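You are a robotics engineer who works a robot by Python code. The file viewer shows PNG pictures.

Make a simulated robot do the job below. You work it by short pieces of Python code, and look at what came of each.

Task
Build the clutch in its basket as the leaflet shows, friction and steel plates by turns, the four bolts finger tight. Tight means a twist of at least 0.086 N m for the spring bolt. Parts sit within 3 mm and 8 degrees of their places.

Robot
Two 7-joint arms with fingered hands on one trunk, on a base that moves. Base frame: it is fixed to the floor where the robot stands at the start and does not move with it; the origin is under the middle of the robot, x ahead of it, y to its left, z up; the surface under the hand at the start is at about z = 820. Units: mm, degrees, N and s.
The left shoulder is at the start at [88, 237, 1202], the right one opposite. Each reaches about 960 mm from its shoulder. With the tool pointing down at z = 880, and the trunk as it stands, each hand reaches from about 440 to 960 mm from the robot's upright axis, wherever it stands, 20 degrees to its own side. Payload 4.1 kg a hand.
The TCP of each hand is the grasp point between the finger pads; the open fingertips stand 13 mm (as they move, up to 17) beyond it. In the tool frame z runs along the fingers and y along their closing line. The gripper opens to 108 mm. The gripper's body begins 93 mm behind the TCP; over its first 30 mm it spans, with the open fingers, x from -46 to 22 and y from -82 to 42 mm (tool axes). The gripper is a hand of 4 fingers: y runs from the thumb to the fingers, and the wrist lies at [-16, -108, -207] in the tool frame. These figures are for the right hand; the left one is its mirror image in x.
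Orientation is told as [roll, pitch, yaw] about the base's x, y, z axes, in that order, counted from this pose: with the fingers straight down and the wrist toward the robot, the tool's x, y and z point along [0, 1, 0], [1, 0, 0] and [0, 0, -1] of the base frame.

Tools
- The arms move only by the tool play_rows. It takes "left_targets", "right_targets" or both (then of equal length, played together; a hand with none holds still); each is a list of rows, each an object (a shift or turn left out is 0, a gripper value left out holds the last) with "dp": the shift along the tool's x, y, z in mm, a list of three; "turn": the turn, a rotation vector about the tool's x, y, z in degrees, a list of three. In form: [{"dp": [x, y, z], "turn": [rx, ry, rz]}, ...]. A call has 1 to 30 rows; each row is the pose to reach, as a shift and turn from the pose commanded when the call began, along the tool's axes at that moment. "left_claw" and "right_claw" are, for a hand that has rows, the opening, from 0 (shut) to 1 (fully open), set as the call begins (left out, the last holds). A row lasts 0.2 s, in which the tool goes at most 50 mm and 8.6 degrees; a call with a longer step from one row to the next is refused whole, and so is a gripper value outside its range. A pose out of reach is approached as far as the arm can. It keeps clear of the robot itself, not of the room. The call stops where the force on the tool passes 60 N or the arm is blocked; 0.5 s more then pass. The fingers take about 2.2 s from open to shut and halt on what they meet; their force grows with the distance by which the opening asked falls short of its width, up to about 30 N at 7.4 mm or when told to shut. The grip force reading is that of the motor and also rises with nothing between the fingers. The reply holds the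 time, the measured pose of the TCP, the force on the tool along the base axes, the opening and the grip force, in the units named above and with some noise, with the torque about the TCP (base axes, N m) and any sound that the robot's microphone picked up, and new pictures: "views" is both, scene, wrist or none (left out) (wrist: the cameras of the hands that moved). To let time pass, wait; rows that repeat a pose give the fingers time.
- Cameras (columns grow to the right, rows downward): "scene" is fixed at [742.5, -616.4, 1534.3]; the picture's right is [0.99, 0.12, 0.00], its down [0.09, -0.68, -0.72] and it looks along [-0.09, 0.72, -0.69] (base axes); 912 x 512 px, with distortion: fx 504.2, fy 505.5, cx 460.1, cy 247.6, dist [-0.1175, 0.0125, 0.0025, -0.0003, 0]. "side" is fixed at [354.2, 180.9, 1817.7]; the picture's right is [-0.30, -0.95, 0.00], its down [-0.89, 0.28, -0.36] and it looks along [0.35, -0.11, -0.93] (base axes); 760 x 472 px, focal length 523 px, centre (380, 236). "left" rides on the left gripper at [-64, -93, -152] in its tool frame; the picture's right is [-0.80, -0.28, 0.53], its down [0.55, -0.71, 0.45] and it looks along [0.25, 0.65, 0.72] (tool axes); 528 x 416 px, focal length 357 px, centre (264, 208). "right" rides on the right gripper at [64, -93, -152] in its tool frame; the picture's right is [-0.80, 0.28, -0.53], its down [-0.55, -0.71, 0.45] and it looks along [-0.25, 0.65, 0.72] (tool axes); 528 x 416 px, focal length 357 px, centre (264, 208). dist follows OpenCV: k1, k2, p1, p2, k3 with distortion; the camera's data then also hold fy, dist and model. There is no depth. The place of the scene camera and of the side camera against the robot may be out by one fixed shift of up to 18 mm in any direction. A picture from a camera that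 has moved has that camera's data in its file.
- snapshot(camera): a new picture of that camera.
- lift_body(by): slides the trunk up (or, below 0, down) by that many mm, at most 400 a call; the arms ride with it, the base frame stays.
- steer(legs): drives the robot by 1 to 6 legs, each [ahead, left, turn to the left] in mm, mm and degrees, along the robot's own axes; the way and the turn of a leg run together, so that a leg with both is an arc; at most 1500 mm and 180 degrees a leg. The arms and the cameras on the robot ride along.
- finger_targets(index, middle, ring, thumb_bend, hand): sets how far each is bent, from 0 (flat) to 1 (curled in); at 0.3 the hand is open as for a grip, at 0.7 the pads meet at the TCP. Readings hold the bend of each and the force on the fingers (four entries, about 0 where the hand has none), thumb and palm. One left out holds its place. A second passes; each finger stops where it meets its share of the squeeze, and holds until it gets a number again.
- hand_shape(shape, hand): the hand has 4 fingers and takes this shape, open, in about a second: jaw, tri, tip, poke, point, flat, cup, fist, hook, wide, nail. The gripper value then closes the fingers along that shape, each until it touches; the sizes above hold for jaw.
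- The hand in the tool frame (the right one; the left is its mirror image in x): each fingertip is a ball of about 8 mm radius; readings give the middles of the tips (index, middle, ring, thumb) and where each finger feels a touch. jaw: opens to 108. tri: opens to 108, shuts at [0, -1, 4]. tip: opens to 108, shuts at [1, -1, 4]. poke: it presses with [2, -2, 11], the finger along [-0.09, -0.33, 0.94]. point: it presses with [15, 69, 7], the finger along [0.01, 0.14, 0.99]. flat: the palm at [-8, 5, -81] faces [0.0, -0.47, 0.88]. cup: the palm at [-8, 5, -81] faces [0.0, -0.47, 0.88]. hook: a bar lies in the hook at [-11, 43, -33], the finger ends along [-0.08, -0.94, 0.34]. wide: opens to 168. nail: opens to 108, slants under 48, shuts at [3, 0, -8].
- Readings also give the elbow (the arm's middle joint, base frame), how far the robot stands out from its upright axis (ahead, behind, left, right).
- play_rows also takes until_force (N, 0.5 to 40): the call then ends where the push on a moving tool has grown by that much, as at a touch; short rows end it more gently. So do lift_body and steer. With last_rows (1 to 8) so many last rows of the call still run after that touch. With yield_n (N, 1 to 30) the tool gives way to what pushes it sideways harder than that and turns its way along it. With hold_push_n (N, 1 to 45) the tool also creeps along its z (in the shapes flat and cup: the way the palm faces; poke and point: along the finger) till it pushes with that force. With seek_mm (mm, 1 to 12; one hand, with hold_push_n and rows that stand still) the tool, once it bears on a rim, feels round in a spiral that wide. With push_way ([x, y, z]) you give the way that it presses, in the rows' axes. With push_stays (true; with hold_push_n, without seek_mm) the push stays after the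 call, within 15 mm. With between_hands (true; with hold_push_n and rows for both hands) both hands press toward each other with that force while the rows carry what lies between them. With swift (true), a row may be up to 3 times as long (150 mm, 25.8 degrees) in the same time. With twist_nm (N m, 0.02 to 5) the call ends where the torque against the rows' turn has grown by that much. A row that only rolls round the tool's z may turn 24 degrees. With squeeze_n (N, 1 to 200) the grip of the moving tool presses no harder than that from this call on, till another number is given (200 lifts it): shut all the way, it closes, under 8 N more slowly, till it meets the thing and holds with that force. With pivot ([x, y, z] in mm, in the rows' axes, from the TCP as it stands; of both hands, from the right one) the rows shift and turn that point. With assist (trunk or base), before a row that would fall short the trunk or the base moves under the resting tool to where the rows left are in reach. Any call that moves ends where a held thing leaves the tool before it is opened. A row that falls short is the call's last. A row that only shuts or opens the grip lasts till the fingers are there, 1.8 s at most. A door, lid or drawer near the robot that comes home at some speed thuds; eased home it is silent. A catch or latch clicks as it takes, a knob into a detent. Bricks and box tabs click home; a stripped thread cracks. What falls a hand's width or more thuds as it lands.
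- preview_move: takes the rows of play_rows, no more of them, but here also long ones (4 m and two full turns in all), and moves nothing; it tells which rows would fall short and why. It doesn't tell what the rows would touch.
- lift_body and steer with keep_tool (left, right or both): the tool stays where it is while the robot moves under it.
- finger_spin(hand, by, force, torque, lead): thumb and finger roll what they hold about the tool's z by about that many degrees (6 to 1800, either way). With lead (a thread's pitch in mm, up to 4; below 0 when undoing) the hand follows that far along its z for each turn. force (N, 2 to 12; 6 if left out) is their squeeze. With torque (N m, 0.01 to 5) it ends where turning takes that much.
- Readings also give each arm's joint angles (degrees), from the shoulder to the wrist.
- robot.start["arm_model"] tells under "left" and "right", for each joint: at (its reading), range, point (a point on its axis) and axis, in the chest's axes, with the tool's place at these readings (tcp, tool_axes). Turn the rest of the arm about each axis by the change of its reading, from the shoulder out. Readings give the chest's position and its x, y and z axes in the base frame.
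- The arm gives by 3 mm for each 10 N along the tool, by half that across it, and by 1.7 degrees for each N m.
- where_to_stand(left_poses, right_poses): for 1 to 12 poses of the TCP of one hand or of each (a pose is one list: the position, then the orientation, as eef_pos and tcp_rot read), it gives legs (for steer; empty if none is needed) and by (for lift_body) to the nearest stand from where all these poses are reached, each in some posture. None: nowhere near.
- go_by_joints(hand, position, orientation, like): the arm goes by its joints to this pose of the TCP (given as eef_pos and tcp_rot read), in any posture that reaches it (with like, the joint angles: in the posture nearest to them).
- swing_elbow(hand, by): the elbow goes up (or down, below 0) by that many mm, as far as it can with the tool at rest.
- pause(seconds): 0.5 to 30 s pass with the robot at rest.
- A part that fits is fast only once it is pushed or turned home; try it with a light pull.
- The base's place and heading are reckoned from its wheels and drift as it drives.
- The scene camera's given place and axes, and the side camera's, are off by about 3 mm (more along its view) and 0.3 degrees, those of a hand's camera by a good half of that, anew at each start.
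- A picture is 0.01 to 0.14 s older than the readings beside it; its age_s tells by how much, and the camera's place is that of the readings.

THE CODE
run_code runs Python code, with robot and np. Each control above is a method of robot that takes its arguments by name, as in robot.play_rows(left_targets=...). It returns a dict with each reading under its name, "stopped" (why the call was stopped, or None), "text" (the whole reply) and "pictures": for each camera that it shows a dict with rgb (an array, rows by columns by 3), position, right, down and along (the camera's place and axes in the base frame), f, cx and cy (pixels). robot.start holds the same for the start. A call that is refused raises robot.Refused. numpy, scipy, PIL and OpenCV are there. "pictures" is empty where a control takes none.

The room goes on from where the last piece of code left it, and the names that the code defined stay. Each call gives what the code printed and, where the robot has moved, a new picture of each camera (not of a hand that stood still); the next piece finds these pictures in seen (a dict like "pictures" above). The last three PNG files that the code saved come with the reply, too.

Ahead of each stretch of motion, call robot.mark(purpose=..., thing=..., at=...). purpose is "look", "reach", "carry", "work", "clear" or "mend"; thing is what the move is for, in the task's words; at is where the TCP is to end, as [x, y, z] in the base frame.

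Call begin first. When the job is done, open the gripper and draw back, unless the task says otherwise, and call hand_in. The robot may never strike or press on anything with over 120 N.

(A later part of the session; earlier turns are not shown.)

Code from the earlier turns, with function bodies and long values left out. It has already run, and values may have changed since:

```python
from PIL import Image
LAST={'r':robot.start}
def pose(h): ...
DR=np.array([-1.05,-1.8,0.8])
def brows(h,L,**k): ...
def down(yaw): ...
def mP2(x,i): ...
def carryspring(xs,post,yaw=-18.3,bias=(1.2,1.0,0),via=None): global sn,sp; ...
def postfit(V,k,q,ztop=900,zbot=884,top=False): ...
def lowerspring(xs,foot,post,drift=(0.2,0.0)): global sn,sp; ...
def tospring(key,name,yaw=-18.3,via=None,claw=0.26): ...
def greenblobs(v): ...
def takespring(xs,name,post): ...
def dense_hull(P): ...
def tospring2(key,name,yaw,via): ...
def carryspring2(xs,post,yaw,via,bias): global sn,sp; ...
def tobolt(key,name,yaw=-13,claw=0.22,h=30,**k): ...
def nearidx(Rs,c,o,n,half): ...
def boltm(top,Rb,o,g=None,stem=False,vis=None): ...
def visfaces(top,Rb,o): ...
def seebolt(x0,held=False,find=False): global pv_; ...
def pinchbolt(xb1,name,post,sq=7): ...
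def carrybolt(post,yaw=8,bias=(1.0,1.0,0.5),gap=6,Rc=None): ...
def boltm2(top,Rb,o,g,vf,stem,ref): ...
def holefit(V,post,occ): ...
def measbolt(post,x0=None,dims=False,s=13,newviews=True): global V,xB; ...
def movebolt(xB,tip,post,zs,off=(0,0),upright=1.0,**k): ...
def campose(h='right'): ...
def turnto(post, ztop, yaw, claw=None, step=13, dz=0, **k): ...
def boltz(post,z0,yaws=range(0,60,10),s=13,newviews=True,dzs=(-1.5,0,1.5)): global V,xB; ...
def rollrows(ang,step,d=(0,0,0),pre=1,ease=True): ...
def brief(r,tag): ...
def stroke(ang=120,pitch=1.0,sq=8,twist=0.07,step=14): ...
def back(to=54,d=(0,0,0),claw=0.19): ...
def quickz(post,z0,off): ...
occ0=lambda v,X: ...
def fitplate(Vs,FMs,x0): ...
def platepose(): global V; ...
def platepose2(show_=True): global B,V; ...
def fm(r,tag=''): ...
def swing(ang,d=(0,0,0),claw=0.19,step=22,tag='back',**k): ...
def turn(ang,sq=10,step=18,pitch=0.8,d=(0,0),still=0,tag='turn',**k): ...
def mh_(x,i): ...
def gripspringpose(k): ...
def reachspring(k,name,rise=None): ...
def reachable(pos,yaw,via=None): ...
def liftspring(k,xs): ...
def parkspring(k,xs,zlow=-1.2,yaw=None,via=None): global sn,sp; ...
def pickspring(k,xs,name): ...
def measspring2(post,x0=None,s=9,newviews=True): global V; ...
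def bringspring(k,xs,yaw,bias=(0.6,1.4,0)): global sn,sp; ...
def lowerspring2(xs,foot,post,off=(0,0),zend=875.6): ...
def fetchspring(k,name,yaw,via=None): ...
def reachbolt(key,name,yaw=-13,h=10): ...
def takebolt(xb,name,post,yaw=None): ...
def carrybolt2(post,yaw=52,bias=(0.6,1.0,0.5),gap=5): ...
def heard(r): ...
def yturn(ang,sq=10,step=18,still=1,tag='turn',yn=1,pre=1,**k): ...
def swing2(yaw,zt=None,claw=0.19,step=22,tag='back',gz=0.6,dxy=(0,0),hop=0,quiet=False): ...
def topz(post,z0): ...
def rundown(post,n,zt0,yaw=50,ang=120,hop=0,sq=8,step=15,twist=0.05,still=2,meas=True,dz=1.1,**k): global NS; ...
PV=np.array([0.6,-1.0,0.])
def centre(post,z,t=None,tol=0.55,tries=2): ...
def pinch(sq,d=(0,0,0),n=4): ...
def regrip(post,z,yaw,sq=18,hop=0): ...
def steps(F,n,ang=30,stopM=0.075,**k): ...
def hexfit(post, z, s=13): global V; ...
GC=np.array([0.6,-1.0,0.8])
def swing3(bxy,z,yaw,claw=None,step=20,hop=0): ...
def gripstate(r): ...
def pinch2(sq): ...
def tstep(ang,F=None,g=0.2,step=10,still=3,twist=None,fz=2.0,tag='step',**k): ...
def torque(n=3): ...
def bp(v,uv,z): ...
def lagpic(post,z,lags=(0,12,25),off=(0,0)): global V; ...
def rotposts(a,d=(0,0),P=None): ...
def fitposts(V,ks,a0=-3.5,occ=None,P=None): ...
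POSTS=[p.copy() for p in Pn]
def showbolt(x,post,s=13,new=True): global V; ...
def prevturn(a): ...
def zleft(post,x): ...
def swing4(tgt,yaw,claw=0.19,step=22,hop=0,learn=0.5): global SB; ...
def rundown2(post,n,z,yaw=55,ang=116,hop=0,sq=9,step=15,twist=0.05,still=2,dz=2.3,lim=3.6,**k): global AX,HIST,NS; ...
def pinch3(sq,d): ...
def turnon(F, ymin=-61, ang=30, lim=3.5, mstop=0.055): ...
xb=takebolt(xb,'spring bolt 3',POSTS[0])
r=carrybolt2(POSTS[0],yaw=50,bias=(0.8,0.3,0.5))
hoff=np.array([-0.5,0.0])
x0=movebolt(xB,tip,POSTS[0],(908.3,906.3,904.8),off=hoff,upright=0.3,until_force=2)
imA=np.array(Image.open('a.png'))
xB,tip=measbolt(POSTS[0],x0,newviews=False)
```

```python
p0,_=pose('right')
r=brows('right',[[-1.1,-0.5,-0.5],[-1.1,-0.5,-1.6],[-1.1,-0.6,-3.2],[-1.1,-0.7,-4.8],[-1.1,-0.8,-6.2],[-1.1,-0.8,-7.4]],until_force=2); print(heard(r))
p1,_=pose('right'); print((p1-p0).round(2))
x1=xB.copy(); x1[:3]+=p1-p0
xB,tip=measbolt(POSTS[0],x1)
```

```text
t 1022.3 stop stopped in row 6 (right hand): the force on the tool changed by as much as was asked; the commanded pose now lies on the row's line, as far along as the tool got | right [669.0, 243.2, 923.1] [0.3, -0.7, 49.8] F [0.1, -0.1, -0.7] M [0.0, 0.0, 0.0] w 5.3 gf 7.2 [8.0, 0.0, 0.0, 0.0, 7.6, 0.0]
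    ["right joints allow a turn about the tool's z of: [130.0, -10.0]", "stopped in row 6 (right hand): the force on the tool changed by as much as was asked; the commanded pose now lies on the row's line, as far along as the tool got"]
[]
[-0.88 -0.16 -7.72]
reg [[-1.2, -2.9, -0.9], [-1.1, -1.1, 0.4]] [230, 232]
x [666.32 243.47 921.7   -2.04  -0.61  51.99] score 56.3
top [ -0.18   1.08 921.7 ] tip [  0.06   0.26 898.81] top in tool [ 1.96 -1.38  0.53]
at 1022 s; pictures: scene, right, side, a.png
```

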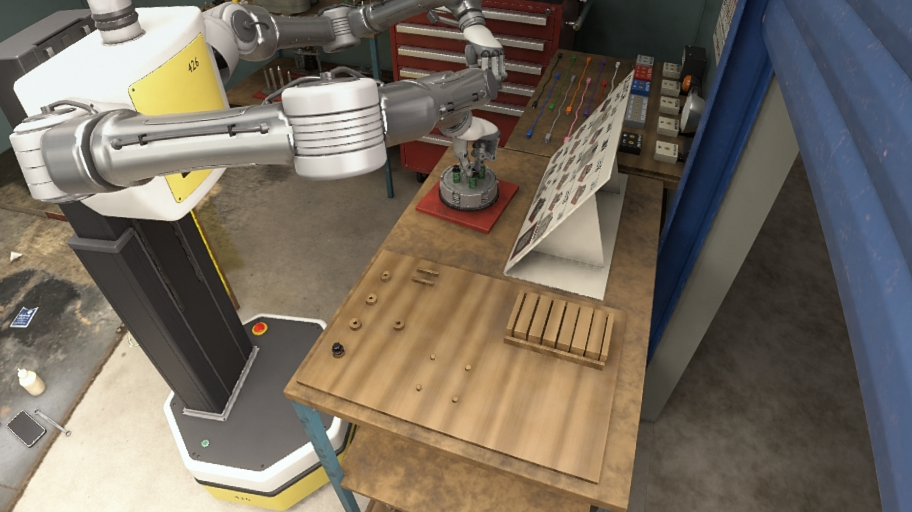

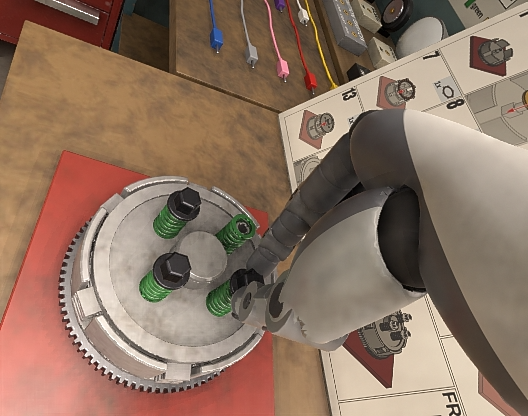

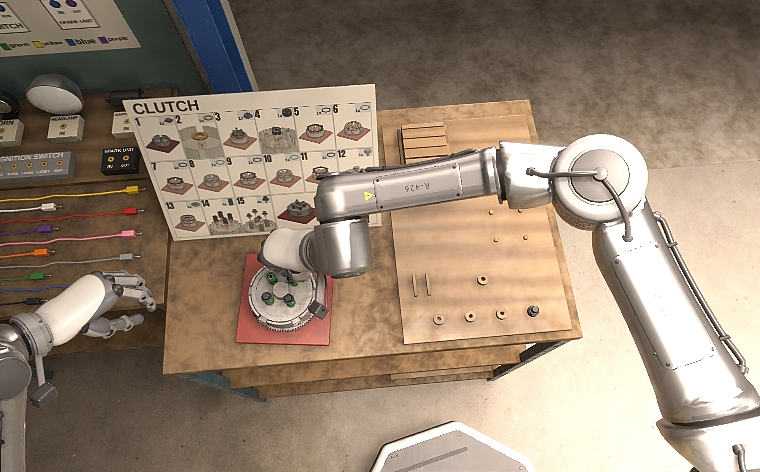

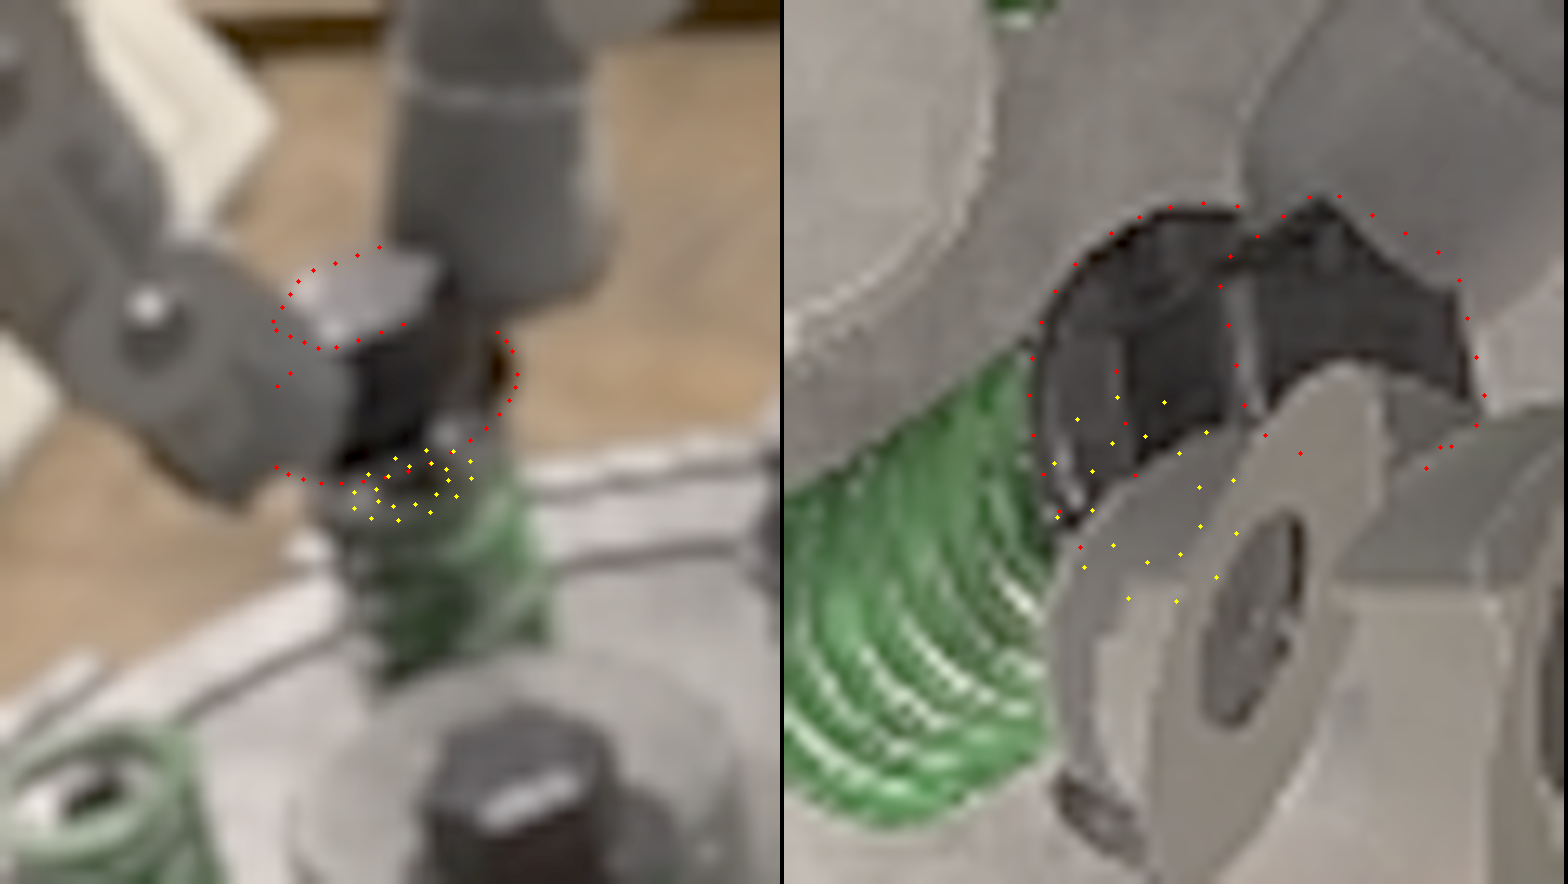

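```python
print(prevturn(124))
robot.mark(purpose='work',thing='spring bolt 3',at=(POSTS[0]+DR+[0,0,15.5]).round(1).tolist())
p,R=pose('right'); AX=(POSTS[0][:2]+[-0.4,0.2]+DR[:2]-np.array([-1.1,-1.2])); print('AX',AX,(p+R@PV).round(1))
NS=0; HIST=[]; SB=np.array([-0.3,-1.0,0.3])
F=yturn(120,sq=8,step=15,hold_push_n=2,twist_nm=0.05); NS+=1; ok=gripstate(LAST['r'])
if not LAST['r']['stopped'] and np.linalg.norm(F[:2])<3.6 and not heard(LAST['r']):
    z=rundown2(POSTS[0],2,921.3,yaw=52,ang=122,hold_push_n=2); print(z,NS)
```

```text
every row is in reach
AX [666.15005749 241.98809443] [667.7 242.2 922.6]
[1.7, 1.1] turn t 1025.6  [665.5, 241.6, 921.8] yaw -69.9 F [-2.   0.3  2.5] Ft [-1.7 -1.  -2.5] M [0.01, 0.01, 0.03] w 5.6 ff 9.3 9.3 [0.6, 5.0, 4.6] []
        grip: span 12.6  x 0.6/1.1  z 4.6/3.8  ff 9/9 ok
back t 1028.7  [667.0, 242.4, 923.6] yaw 52.1 F [-0.4 -0.5 -0.5] Ft [ 0.  -0.6  0.5] M [0.04, 0.01, -0.02] w 21.1 ff 0.0 0.0  []
   miss [0.3 0.2 0.5] SB [-0.2 -0.9  0.5]
   top 921.32 off [0.5 0.7] in tool [ 0.7  0.6 -0. ] regz -2.0
   AX [666.5 242.4] lag 4.2
[1.0, 1.2] turn t 1032.7  [665.9, 240.9, 923.7] yaw -70.0 Fm [-0.3  0.3  2.8] Ft [-0.1 -0.4 -2.8] M [-0.05, 0.0, 0.02] w 5.8 ff 9.2 9.3 [0.9, 5.5, 4.8] []
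back t 1035.8  [668.7, 243.1, 921.3] yaw 52.3 F [ 0.5 -0.8 -0.6] Ft [-0.9 -0.3  0.6] M [0.02, 0.01, 0.02] w 20.9 ff 0.1 0.1  []
   miss [ 1.3  0.  -2.1] SB [ 0.5 -0.9 -0.5]
   top 921.14 off [0.2 0.8] in tool [ 0.7 -0.8 -1.5] regz -0.8
   AX [666.9 242.5] lag -0.1
[1.1, 0.7] turn t 1039.6  [666.5, 242.1, 921.9] yaw -70.0 Fm [-0.6 -0.3  2.6] Ft [-0.6  0.1 -2.6] M [-0.01, 0.0, -0.01] w 6.5 ff 10.0 9.4 [1.2, 6.1, 6.1] []
920.6970367157022 3
at 1040 s; pictures: scene, right, side, a.png
```

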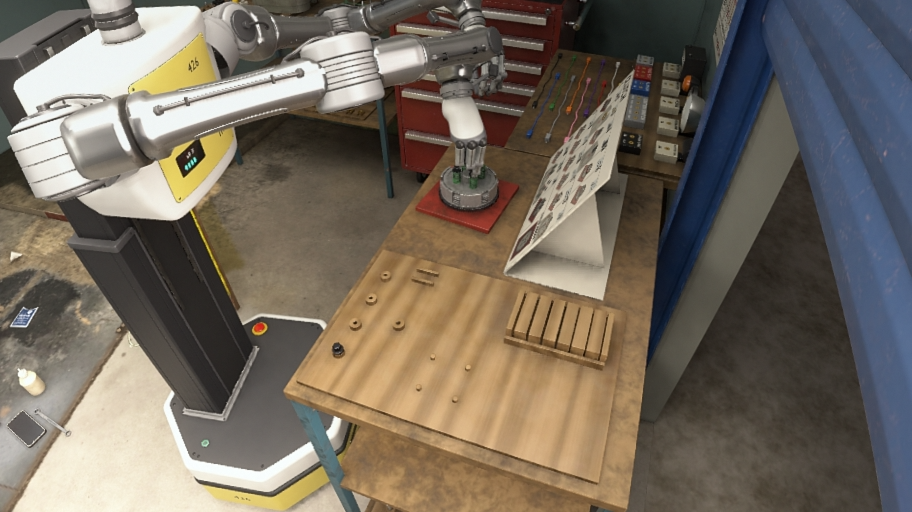

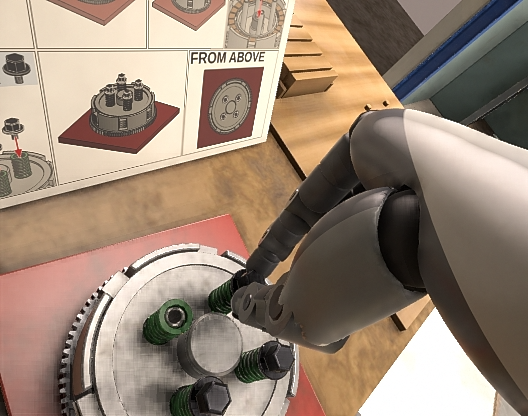

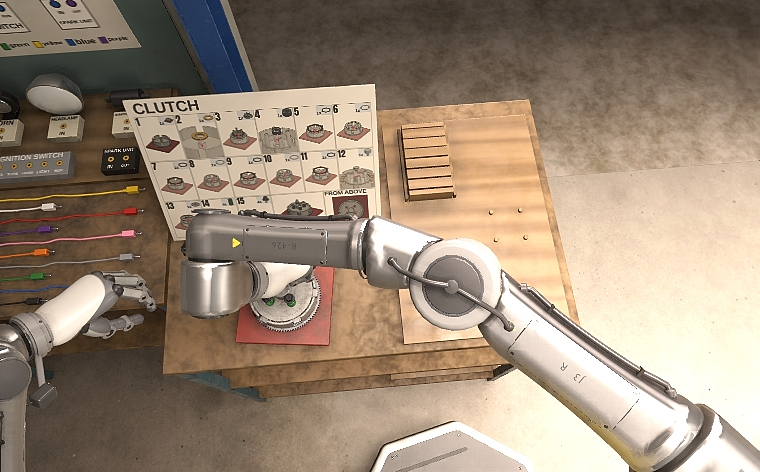

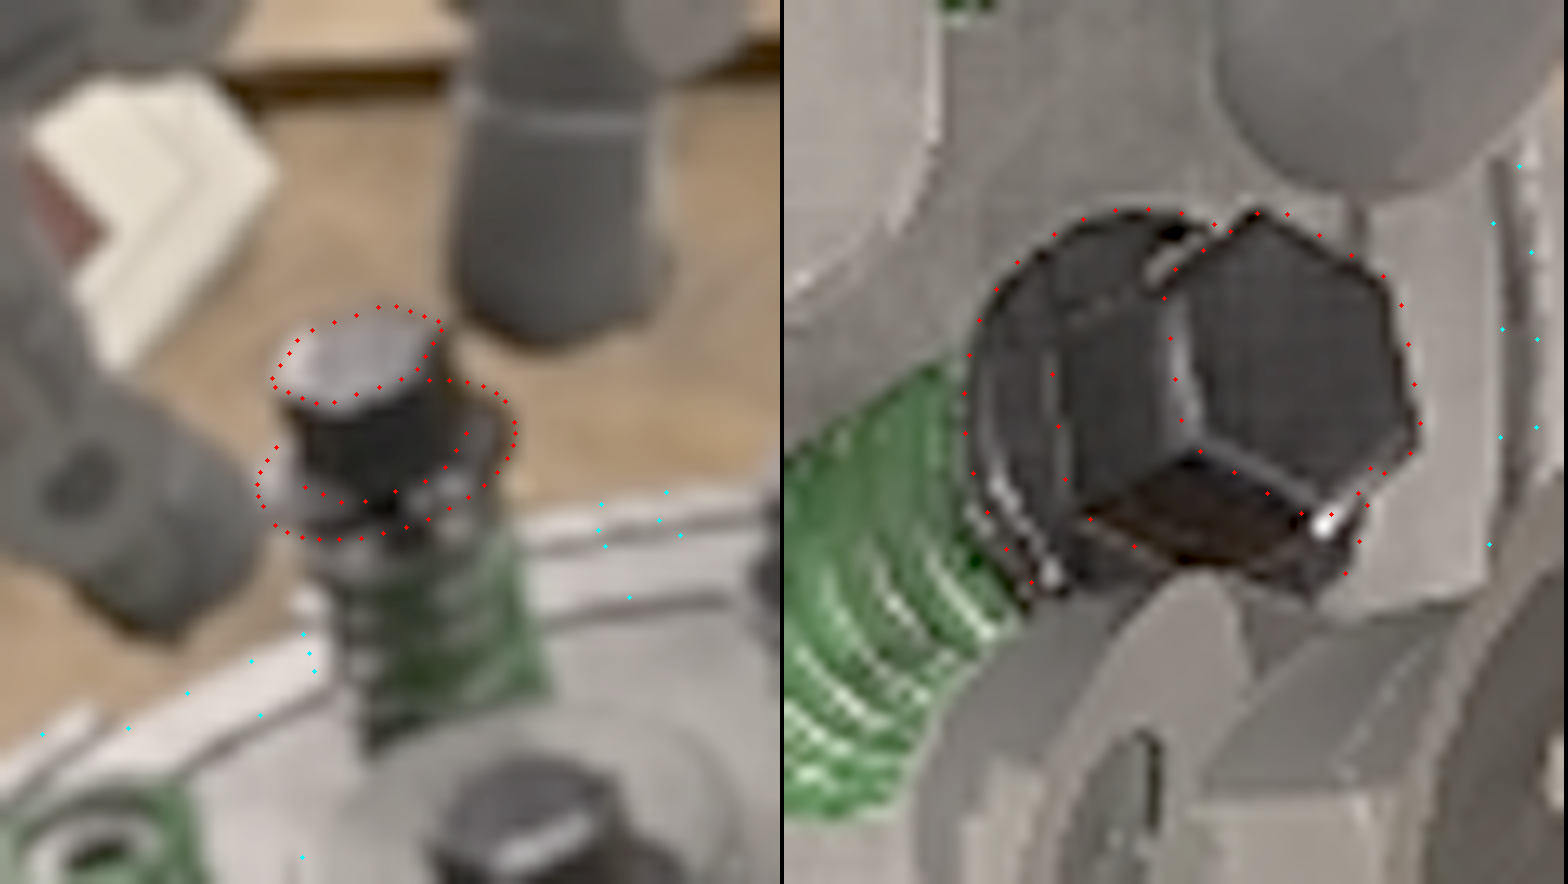

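```python
z=rundown2(POSTS[0],6,z,yaw=52,ang=122,hop=1); print(z,NS,[(a,float(b),float(c)) for a,b,c in HIST])
```

```text
back t 1043.1  [667.2, 243.6, 924.1] yaw 52.2 F [-0.3 -0.1  0.7] Ft [ 0.2 -0.3 -0.7] M [0.0, 0.01, -0.01] w 20.0 ff 0.0 0.0  []
   miss [-0.7  0.2  0.6] SB [ 0.1 -0.8 -0.2]
   top 920.86 off [0.5 0.9] in tool [ 0.  -1.6  1.7] regz -0.3
   AX [666.7 242.3] lag -1.3
[1.3, 0.7] turn t 1047.0  [666.0, 242.9, 923.1] yaw -70.0 Fm [-1.6  0.4  0.1] Ft [-1.4 -1.  -0.1] M [0.02, -0.03, 0.0] w 5.5 ff 9.4 9.4 [1.5, 6.2, 4.7] []
back t 1050.1  [666.5, 243.3, 923.1] yaw 52.0 F [ 0.9 -0.2 -0.1] Ft [-0.8  0.4  0.1] M [-0.03, 0.01, 0.0] w 21.9 ff 0.0 0.1  []
   miss [-0.3  0.1  0.3] SB [ 0.  -0.7 -0. ]
   top 920.47 off [0.6 0.8] in tool [-0.8  0.6  0.8] regz -1.0
   AX [667.3 242.5] lag -3.4
[1.2, 0.9] turn t 1054.0  [666.4, 241.7, 922.7] yaw -70.1 Fm [-0.7  0.2  0.1] Ft [-0.6 -0.4 -0.1] M [0.01, -0.03, -0.02] w 5.8 ff 8.4 8.2 [0.3, 5.1, 4.3] []
back t 1057.5  [669.4, 244.0, 924.5] yaw 52.2 F [ 0.3 -0.2  0.3] Ft [-0.4  0.  -0.3] M [0.03, 0.02, -0.04] w 18.2 ff 0.0 0.1  []
   miss [1.  0.6 2. ] SB [ 0.5 -0.4  1. ]
   top 920.21 off [0.5 0.8] in tool [ 1.1 -1.9  2.1] regz -1.3
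   AX [667.3 242.5] lag -2.1
[1.1, 0.9] turn t 1061.2  [666.1, 242.0, 923.1] yaw -69.9 Fm [-1.  -0.6  0. ] Ft [-1.2  0.3 -0.1] M [-0.02, 0.0, -0.03] w 5.8 ff 9.2 8.7 [0.8, 5.0, 4.9] []
back t 1064.5  [668.1, 242.9, 922.4] yaw 51.9 F [ 1.   0.5 -0.1] Ft [-0.5  1.   0.1] M [-0.04, 0.02, -0.01] w 19.9 ff 0.0 0.1  []
   miss [ 0.  -0.4 -0.2] SB [ 0.5 -0.6  0.9]
   top 919.64 off [1. 1.] in tool [ 0.8 -0.3  1.1] regz -0.4
   AX [667.4 242.6] lag 2.7
[1.0, 1.4] turn t 1067.8  [665.6, 241.6, 920.3] yaw -70.2 Fm [-1.5 -0.4 -0. ] Ft [-1.5 -0.1  0. ] M [-0.02, -0.01, 0.0] w 8.8 ff 7.5 8.2 [1.3, 5.2, 3.4] []
back t 1070.9  [669.3, 243.1, 921.8] yaw 52.4 F [ 0.  -0.9 -0.5] Ft [-0.5 -0.7  0.5] M [-0.02, 0.01, 0.02] w 20.1 ff 0.0 0.0  []
   miss [-0.4  0.   0.2] SB [ 0.3 -0.6  1. ]
   top 919.36 off [0.9 0.9] in tool [ 1.8 -1.6  1.1] regz -0.6
   AX [666.9 242.7] lag -3.8
[1.3, 0.8] turn t 1074.5  [666.0, 241.3, 921.8] yaw -69.6 Fm [-1.  -0.1  0.1] Ft [-1.  -0.2 -0.2] M [-0.02, 0.04, 0.04] w 4.9 ff 8.4 9.0 [1.1, 5.2, 5.0] []
back t 1077.8  [667.7, 244.8, 920.4] yaw 51.9 F [-1.3  0.5  0.1] Ft [ 1.3 -0.4 -0.1] M [-0.01, 0.02, 0.02] w 24.4 ff 0.0 0.0  []
   miss [ 0.3  1.4 -1. ] SB [0.5 0.1 0.4]
   top 919.07 off [1.  0.9] in tool [-0.2 -1.5 -0.3] regz -0.8
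   AX [667.1 242.8] lag -0.5
[1.1, 0.7] turn t 1081.9  [667.4, 243.4, 920.2] yaw -70.0 Fm [-0.2 -1.4  0.6] Ft [-0.6  1.2 -0.7] M [0.0, -0.01, 0.01] w 8.6 ff 9.1 7.8 [1.4, 5.9, 4.4] []
918.7330015357004 9 [(1, 921.32, 4.2), (2, 921.14, -0.1), (3, 920.86, -1.3), (4, 920.47, -3.4), (5, 920.21, -2.1), (6, 919.64, 2.7), (7, 919.36, -3.8), (8, 919.07, -0.5)]
at 1082 s; pictures: scene, side, a.png
```

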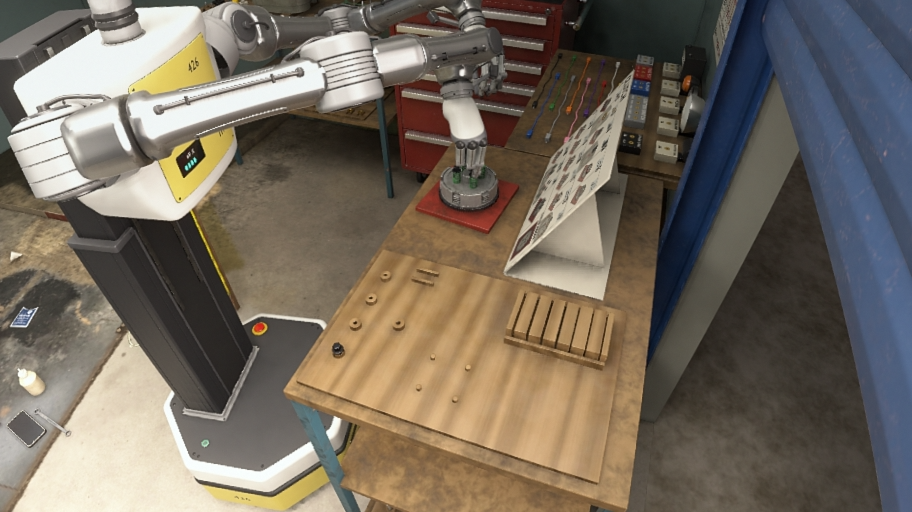

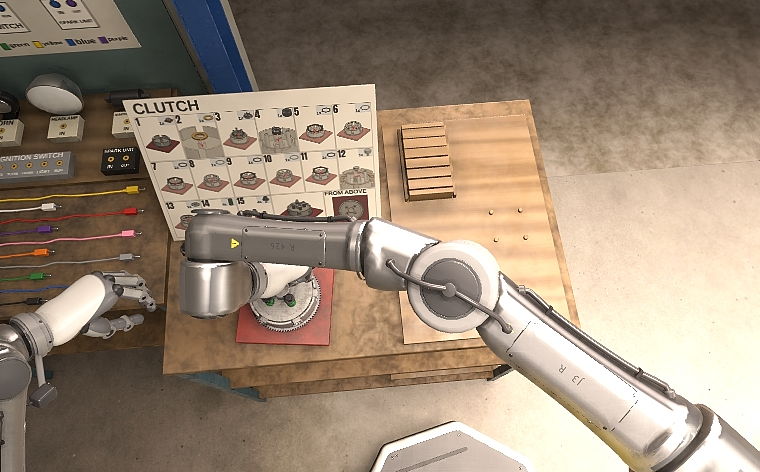

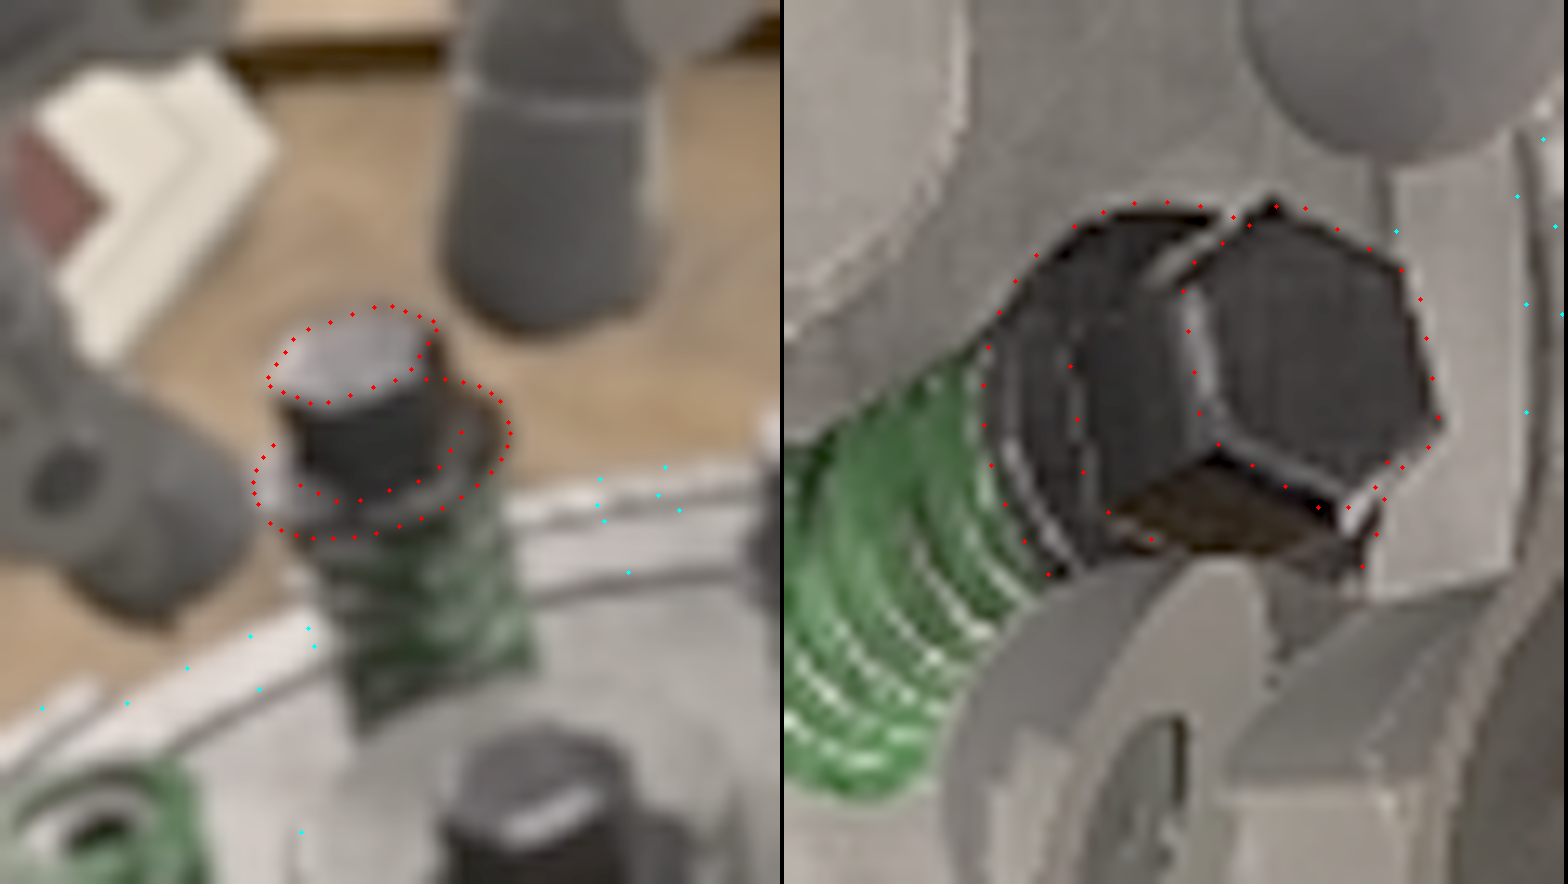

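```python
z=rundown2(POSTS[0],5,z,yaw=52,ang=122,hop=2.5,dz=2.5); print(z,NS,[(a,float(b),float(c)) for a,b,c in HIST[-6:]])
```

```text
back t 1085.2  [667.8, 243.6, 920.6] yaw 52.1 F [0.2 0.7 0.6] Ft [ 0.3  0.7 -0.6] M [-0.05, 0.05, 0.01] w 20.0 ff 0.0 0.1  []
   miss [-0.2 -0.5  0. ] SB [ 0.4 -0.2  0.5]
   top 918.89 off [1. 1.] in tool [-0.  -0.5 -0.4] regz -2.0
   AX [667.3 242.7] lag -2.1
[1.4, 1.0] turn t 1089.1  [666.7, 242.1, 920.5] yaw -69.9 Fm [-1.  -0.4  0.1] Ft [-1.1  0.  -0.1] M [-0.02, -0.01, 0.02] w 8.3 ff 8.2 8.2 [0.8, 4.5, 5.1] []
back t 1092.1  [668.7, 243.1, 924.0] yaw 51.9 F [-0.6  0.2  0.6] Ft [ 0.6 -0.2 -0.6] M [-0.01, 0.0, 0.02] w 20.6 ff 0.0 0.0  []
   miss [ 0.4 -0.2  2.3] SB [ 0.6 -0.3  1.6]
   top 918.25 off [0.1 0.5] in tool [ 1.4 -1.1  3.5] regz -0.7
   AX [667.2 242.8] lag 5.5
[1.3, 0.7] turn t 1095.8  [667.3, 241.5, 922.9] yaw -70.2 Fm [-0.6 -0.1  0.2] Ft [-0.6 -0.1 -0.2] M [0.02, -0.01, 0.0] w 7.7 ff 8.5 8.0 [0.8, 5.4, 4.3] []
back t 1098.9  [667.2, 243.0, 919.9] yaw 52.1 F [ 0.2 -1.  -0.1] Ft [-0.8 -0.7  0.1] M [0.0, 0.0, -0.01] w 21.5 ff 0.0 0.1  []
   miss [-0.9 -0.6 -0.5] SB [ 0.1 -0.6  1.3]
   top 918.21 off [0.9 1.2] in tool [-0.2  0.3 -0.5] regz -1.5
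   AX [667.3 242.8] lag 2.8
[1.2, 1.0] turn t 1102.4  [666.9, 242.5, 919.6] yaw -70.4 Fm [ 0.1 -0.4  0.3] Ft [-0.1  0.4 -0.3] M [-0.01, -0.04, 0.02] w 8.1 ff 8.9 7.9 [1.4, 5.1, 4.8] []
back t 1105.5  [667.3, 243.5, 919.4] yaw 52.7 F [-0.9  0.7 -0.2] Ft [1.1 0.  0.2] M [0.0, 0.01, 0.02] w 20.0 ff 0.0 0.1  []
   miss [-0.4  0.3 -1.1] SB [-0.1 -0.4  0.8]
   top 917.73 off [0.2 0.7] in tool [ 0.2 -1.   0.1] regz -0.5
   AX [667.3 242.8] lag -3.2
[1.1, 0.6] turn t 1109.2  [667.0, 242.0, 918.5] yaw -69.7 Fm [-0.2 -0.8  0.1] Ft [-0.5  0.7 -0.1] M [-0.04, 0.02, 0.02] w 5.6 ff 10.5 8.9 [1.4, 4.2, 5.3] []
back t 1112.4  [668.1, 242.6, 920.3] yaw 52.3 F [ 0.1  0.4 -0.3] Ft [0.2 0.4 0.3] M [0.01, 0.01, -0.01] w 22.3 ff 0.0 0.0  []
   miss [-0.7 -1.1  0.5] SB [-0.4 -1.   1. ]
   top 917.37 off [0.7 0.8] in tool [ 0.3 -0.3  1. ] regz -1.3
   AX [667.3 242.5] lag -2.6
[1.2, 1.1] turn t 1116.0  [666.3, 242.6, 919.2] yaw -70.0 Fm [-0.  -0.  -0.2] Ft [-0.1 -0.   0.2] M [-0.04, 0.0, 0.02] w 8.7 ff 7.6 7.5 [0.5, 5.1, 4.2] []
917.0700690208265 14 [(8, 919.07, -0.5), (9, 918.89, -2.1), (10, 918.25, 5.5), (11, 918.21, 2.8), (12, 917.73, -3.2), (13, 917.37, -2.6)]
at 1116 s; pictures: scene, side, a.png
```

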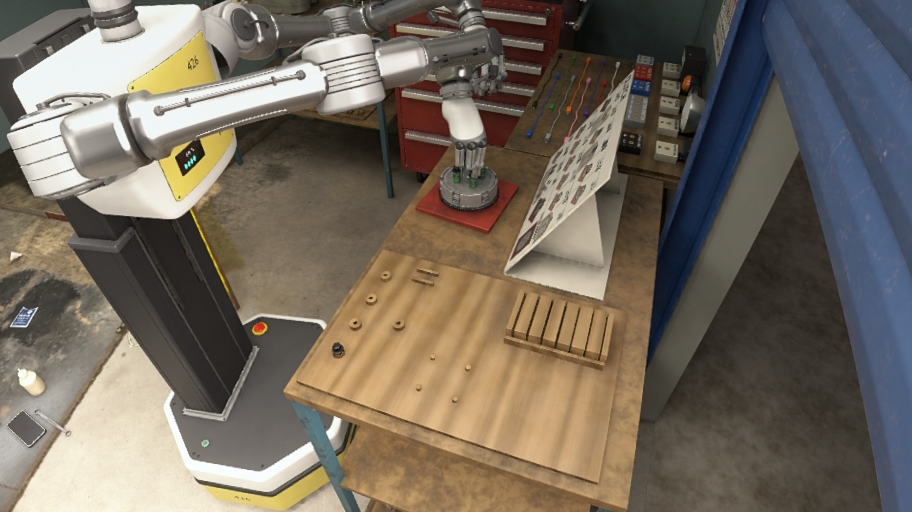

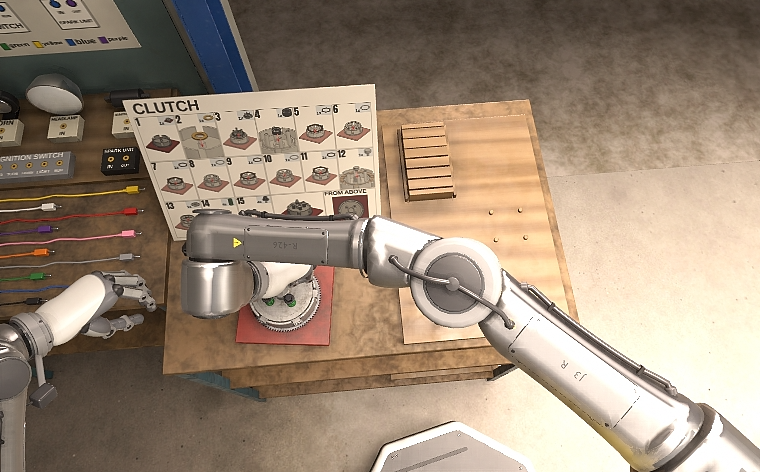

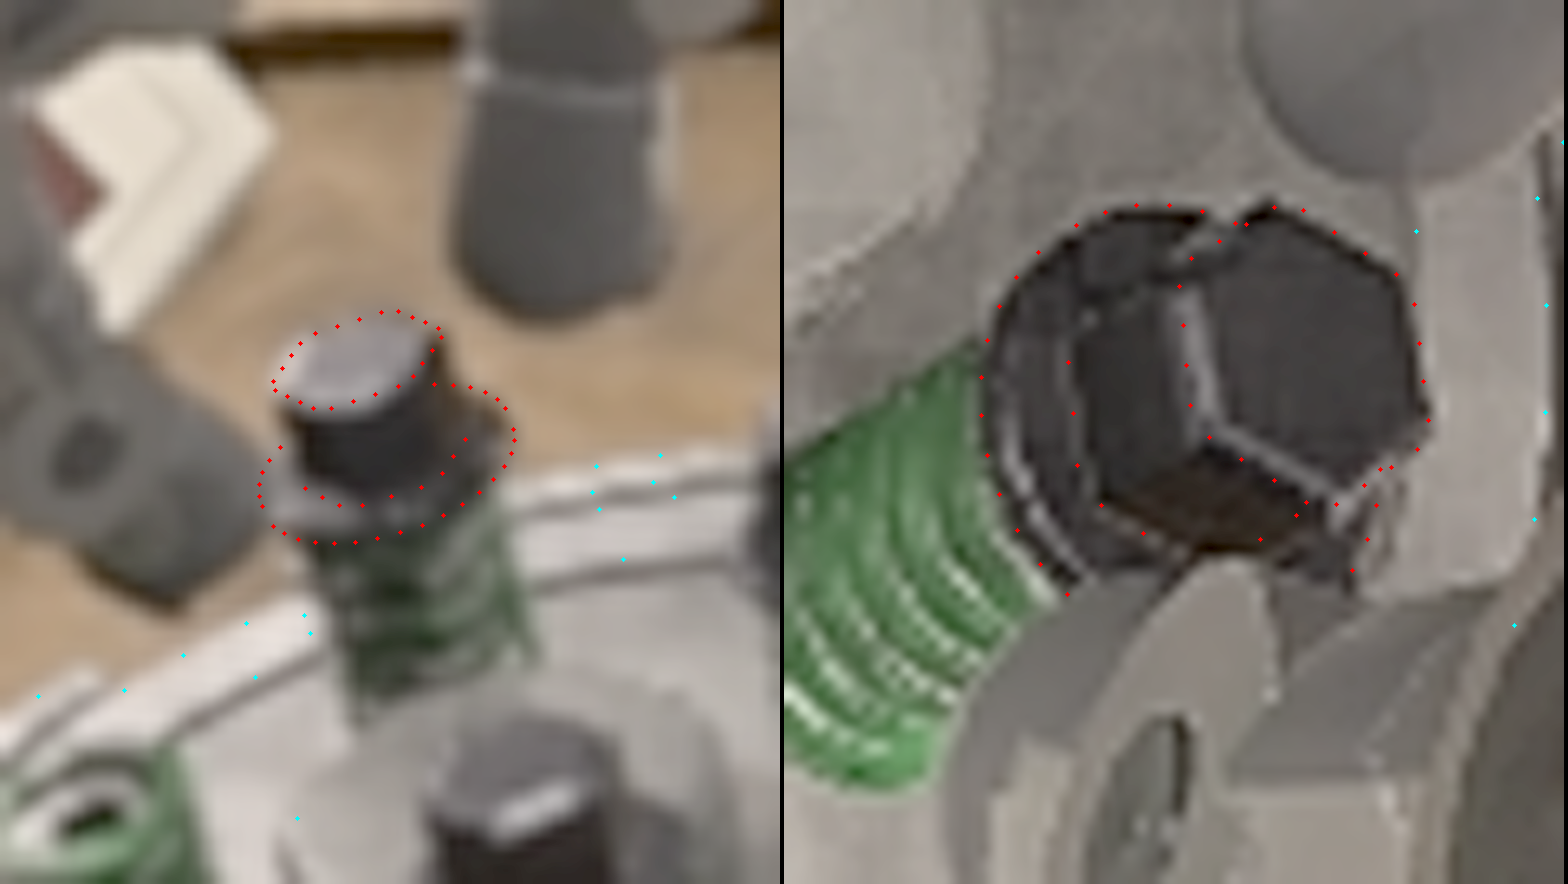

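```python
F=swing4(np.r_[AX-(down(51)@PV)[:2],z+2.5],51,hop=2.5); x,t=topz(POSTS[0],z); print('lag',(x[3]-51+30)%60-30)
d=np.clip((t-GC)*0.7,-1.5,1.5); print(d)
F,ok=pinch3(20,d)
if ok and np.linalg.norm(F[:2])<3.5: F,why=turnon(F,ymin=-70,ang=40.5,mstop=0.06); print(why)
```

```text
back t 1119.3  [669.1, 243.1, 918.8] yaw 51.1 F [-0.3  1.4  0.6] Ft [ 1.1  0.9 -0.6] M [-0.01, -0.01, -0.03] w 20.3 ff 0.1 0.0  []
   miss [ 0.4 -0.2 -0.9] SB [-0.2 -1.1  0.6]
   top 917.22 off [0.4 0.6] in tool [ 1.4 -1.7  0.5] regz -0.1
lag 1.7262776912923812
[ 0.53086172 -0.50135249 -0.22903705]
pinch t 1121.0  [668.7, 242.8, 919.0] yaw 50.9 Fm [1.8 0.9 0.5] Ft [-0.8  1.8 -0.5] M [0.01, 0.0, -0.02] w 5.3 ff 11.6 9.4 [1.7, 5.3, 5.7] []
wait t 1121.9  [667.4, 243.7, 919.0] yaw 50.9 Fm [1.8 1.1 0.5] Ft [-0.7  1.9 -0.5] M [0.05, -0.01, 0.01] w 4.6 ff 18.7 16.5 [0.7, 6.2, 4.7] []
        grip: span 13.4  x 0.7/1.2  z 4.7/2.8  ff 19/16 ok
step t 1124.0  [668.0, 241.6, 919.1] yaw 10.7 Fm [-1.1  0.1  0.2] Ft [ 0.3 -1.  -0.2] M [0.01, -0.03, 0.02] w 4.5 ff 20.1 20.6 [1.2, 4.7, 5.6] []
        grip: span 11.3  x 1.2/1.1  z 5.6/3.3  ff 20/21 ok
step t 1126.1  [667.8, 241.6, 918.5] yaw -29.8 Fm [-0.6  0.7 -0.3] Ft [ 0.3 -0.9  0.3] M [0.01, -0.02, -0.02] w 4.5 ff 20.0 20.4 [1.5, 4.5, 4.8] []
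        grip: span 11.7  x 1.5/0.3  z 4.8/2.6  ff 20/20 ok
step t 1128.2  [667.4, 241.5, 918.3] yaw -69.9 Fm [-2.3  1.  -0.3] Ft [-1.9 -1.7  0.3] M [0.0, 0.01, 0.05] w 4.5 ff 18.8 20.4 [1.0, 4.2, 4.8] []
        grip: span 11.1  x 1.0/0.8  z 4.8/3.4  ff 19/20 ok
range
at 1128 s; pictures: scene, right, side, a.png
```

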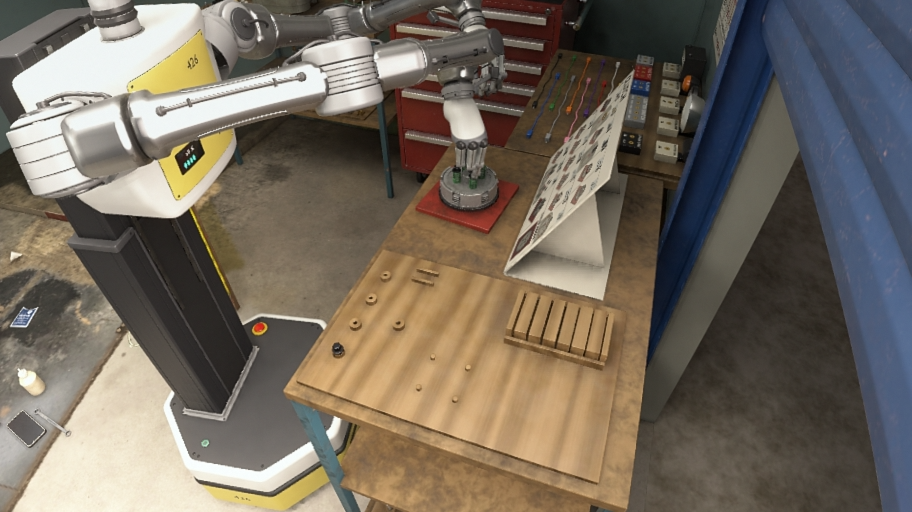

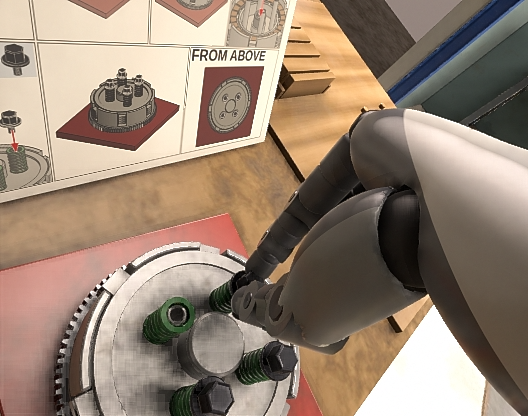

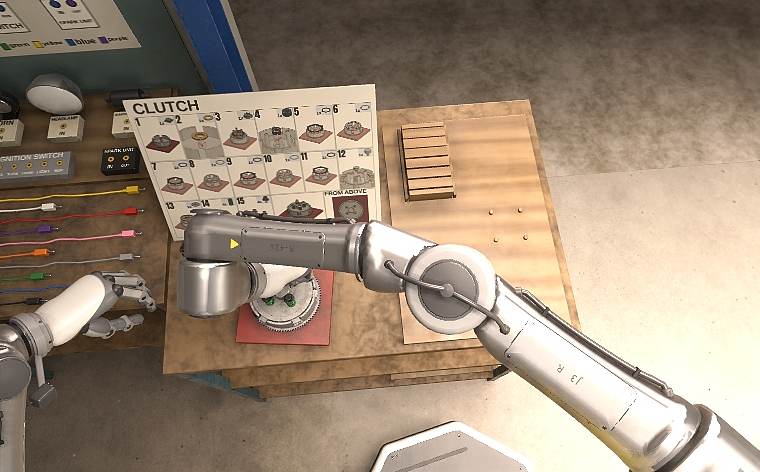

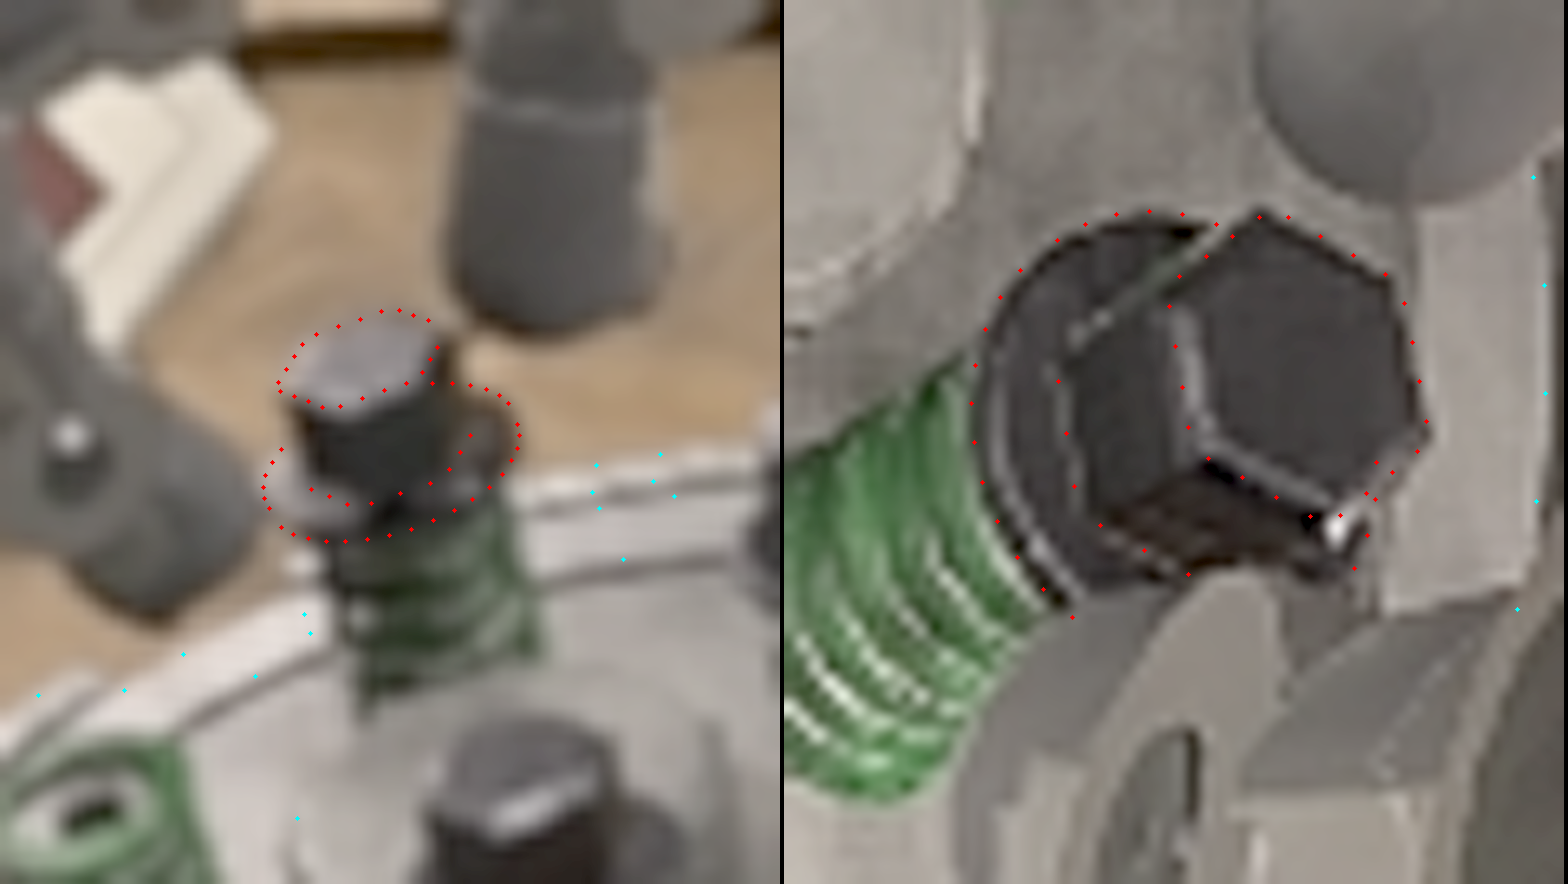

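```python
z=916.8
F=swing4(np.r_[AX-(down(52)@PV)[:2],z+2.7],52,hop=2.5); x,t=topz(POSTS[0],z); print('lag',(x[3]-52+30)%60-30)
d=np.clip((t-GC)*0.7,-1.5,1.5); print(d)
F,ok=pinch3(25,d)
if ok and np.linalg.norm(F[:2])<3.5: F,why=turnon(F,ymin=-70,ang=24,mstop=0.075); print(why)
```

```text
back t 1131.3  [666.2, 244.4, 919.5] yaw 51.9 F [ 0.1  0.4 -0.2] Ft [0.2 0.4 0.2] M [-0.01, -0.02, -0.01] w 20.7 ff 0.0 0.0  []
   miss [-1.6  1.6 -0.2] SB [-1.  -0.3  0.5]
   top 917.00 off [0.2 0.7] in tool [ 0.1 -1.7  0.6] regz -1.0
lag -4.004886925244179
[-0.36197976 -0.48137092 -0.16757342]
pinch t 1132.8  [666.3, 243.9, 919.9] yaw 51.8 Fm [0.5 0.2 0.2] Ft [-0.3  0.5 -0.2] M [0.05, 0.03, 0.05] w 5.2 ff 23.8 23.8 [0.7, 5.7, 4.5] []
        grip: span 13.1  x 0.7/1.8  z 4.5/2.6  ff 24/24 ok
step t 1134.3  [667.3, 243.5, 919.3] yaw 28.2 Fm [-0.3 -1.   0.2] Ft [-0.7 -0.7 -0.2] M [0.0, -0.02, 0.07] w 5.1 ff 23.8 24.8 [0.0, 4.6, 3.6] []
        grip: span 12.6  x 0.0/0.6  z 3.6/2.9  ff 24/25 ok
step t 1135.8  [667.5, 242.6, 920.0] yaw 4.1 Fm [ 0.  -0.2  0. ] Ft [-0.2  0.  -0.1] M [0.01, -0.02, 0.09] w 5.1 ff 25.8 24.4 [1.0, 5.0, 3.5] []
        grip: span 12.9  x 1.0/0.7  z 3.5/2.3  ff 26/24 ok
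twist
at 1136 s; pictures: scene, right, side, a.png
```

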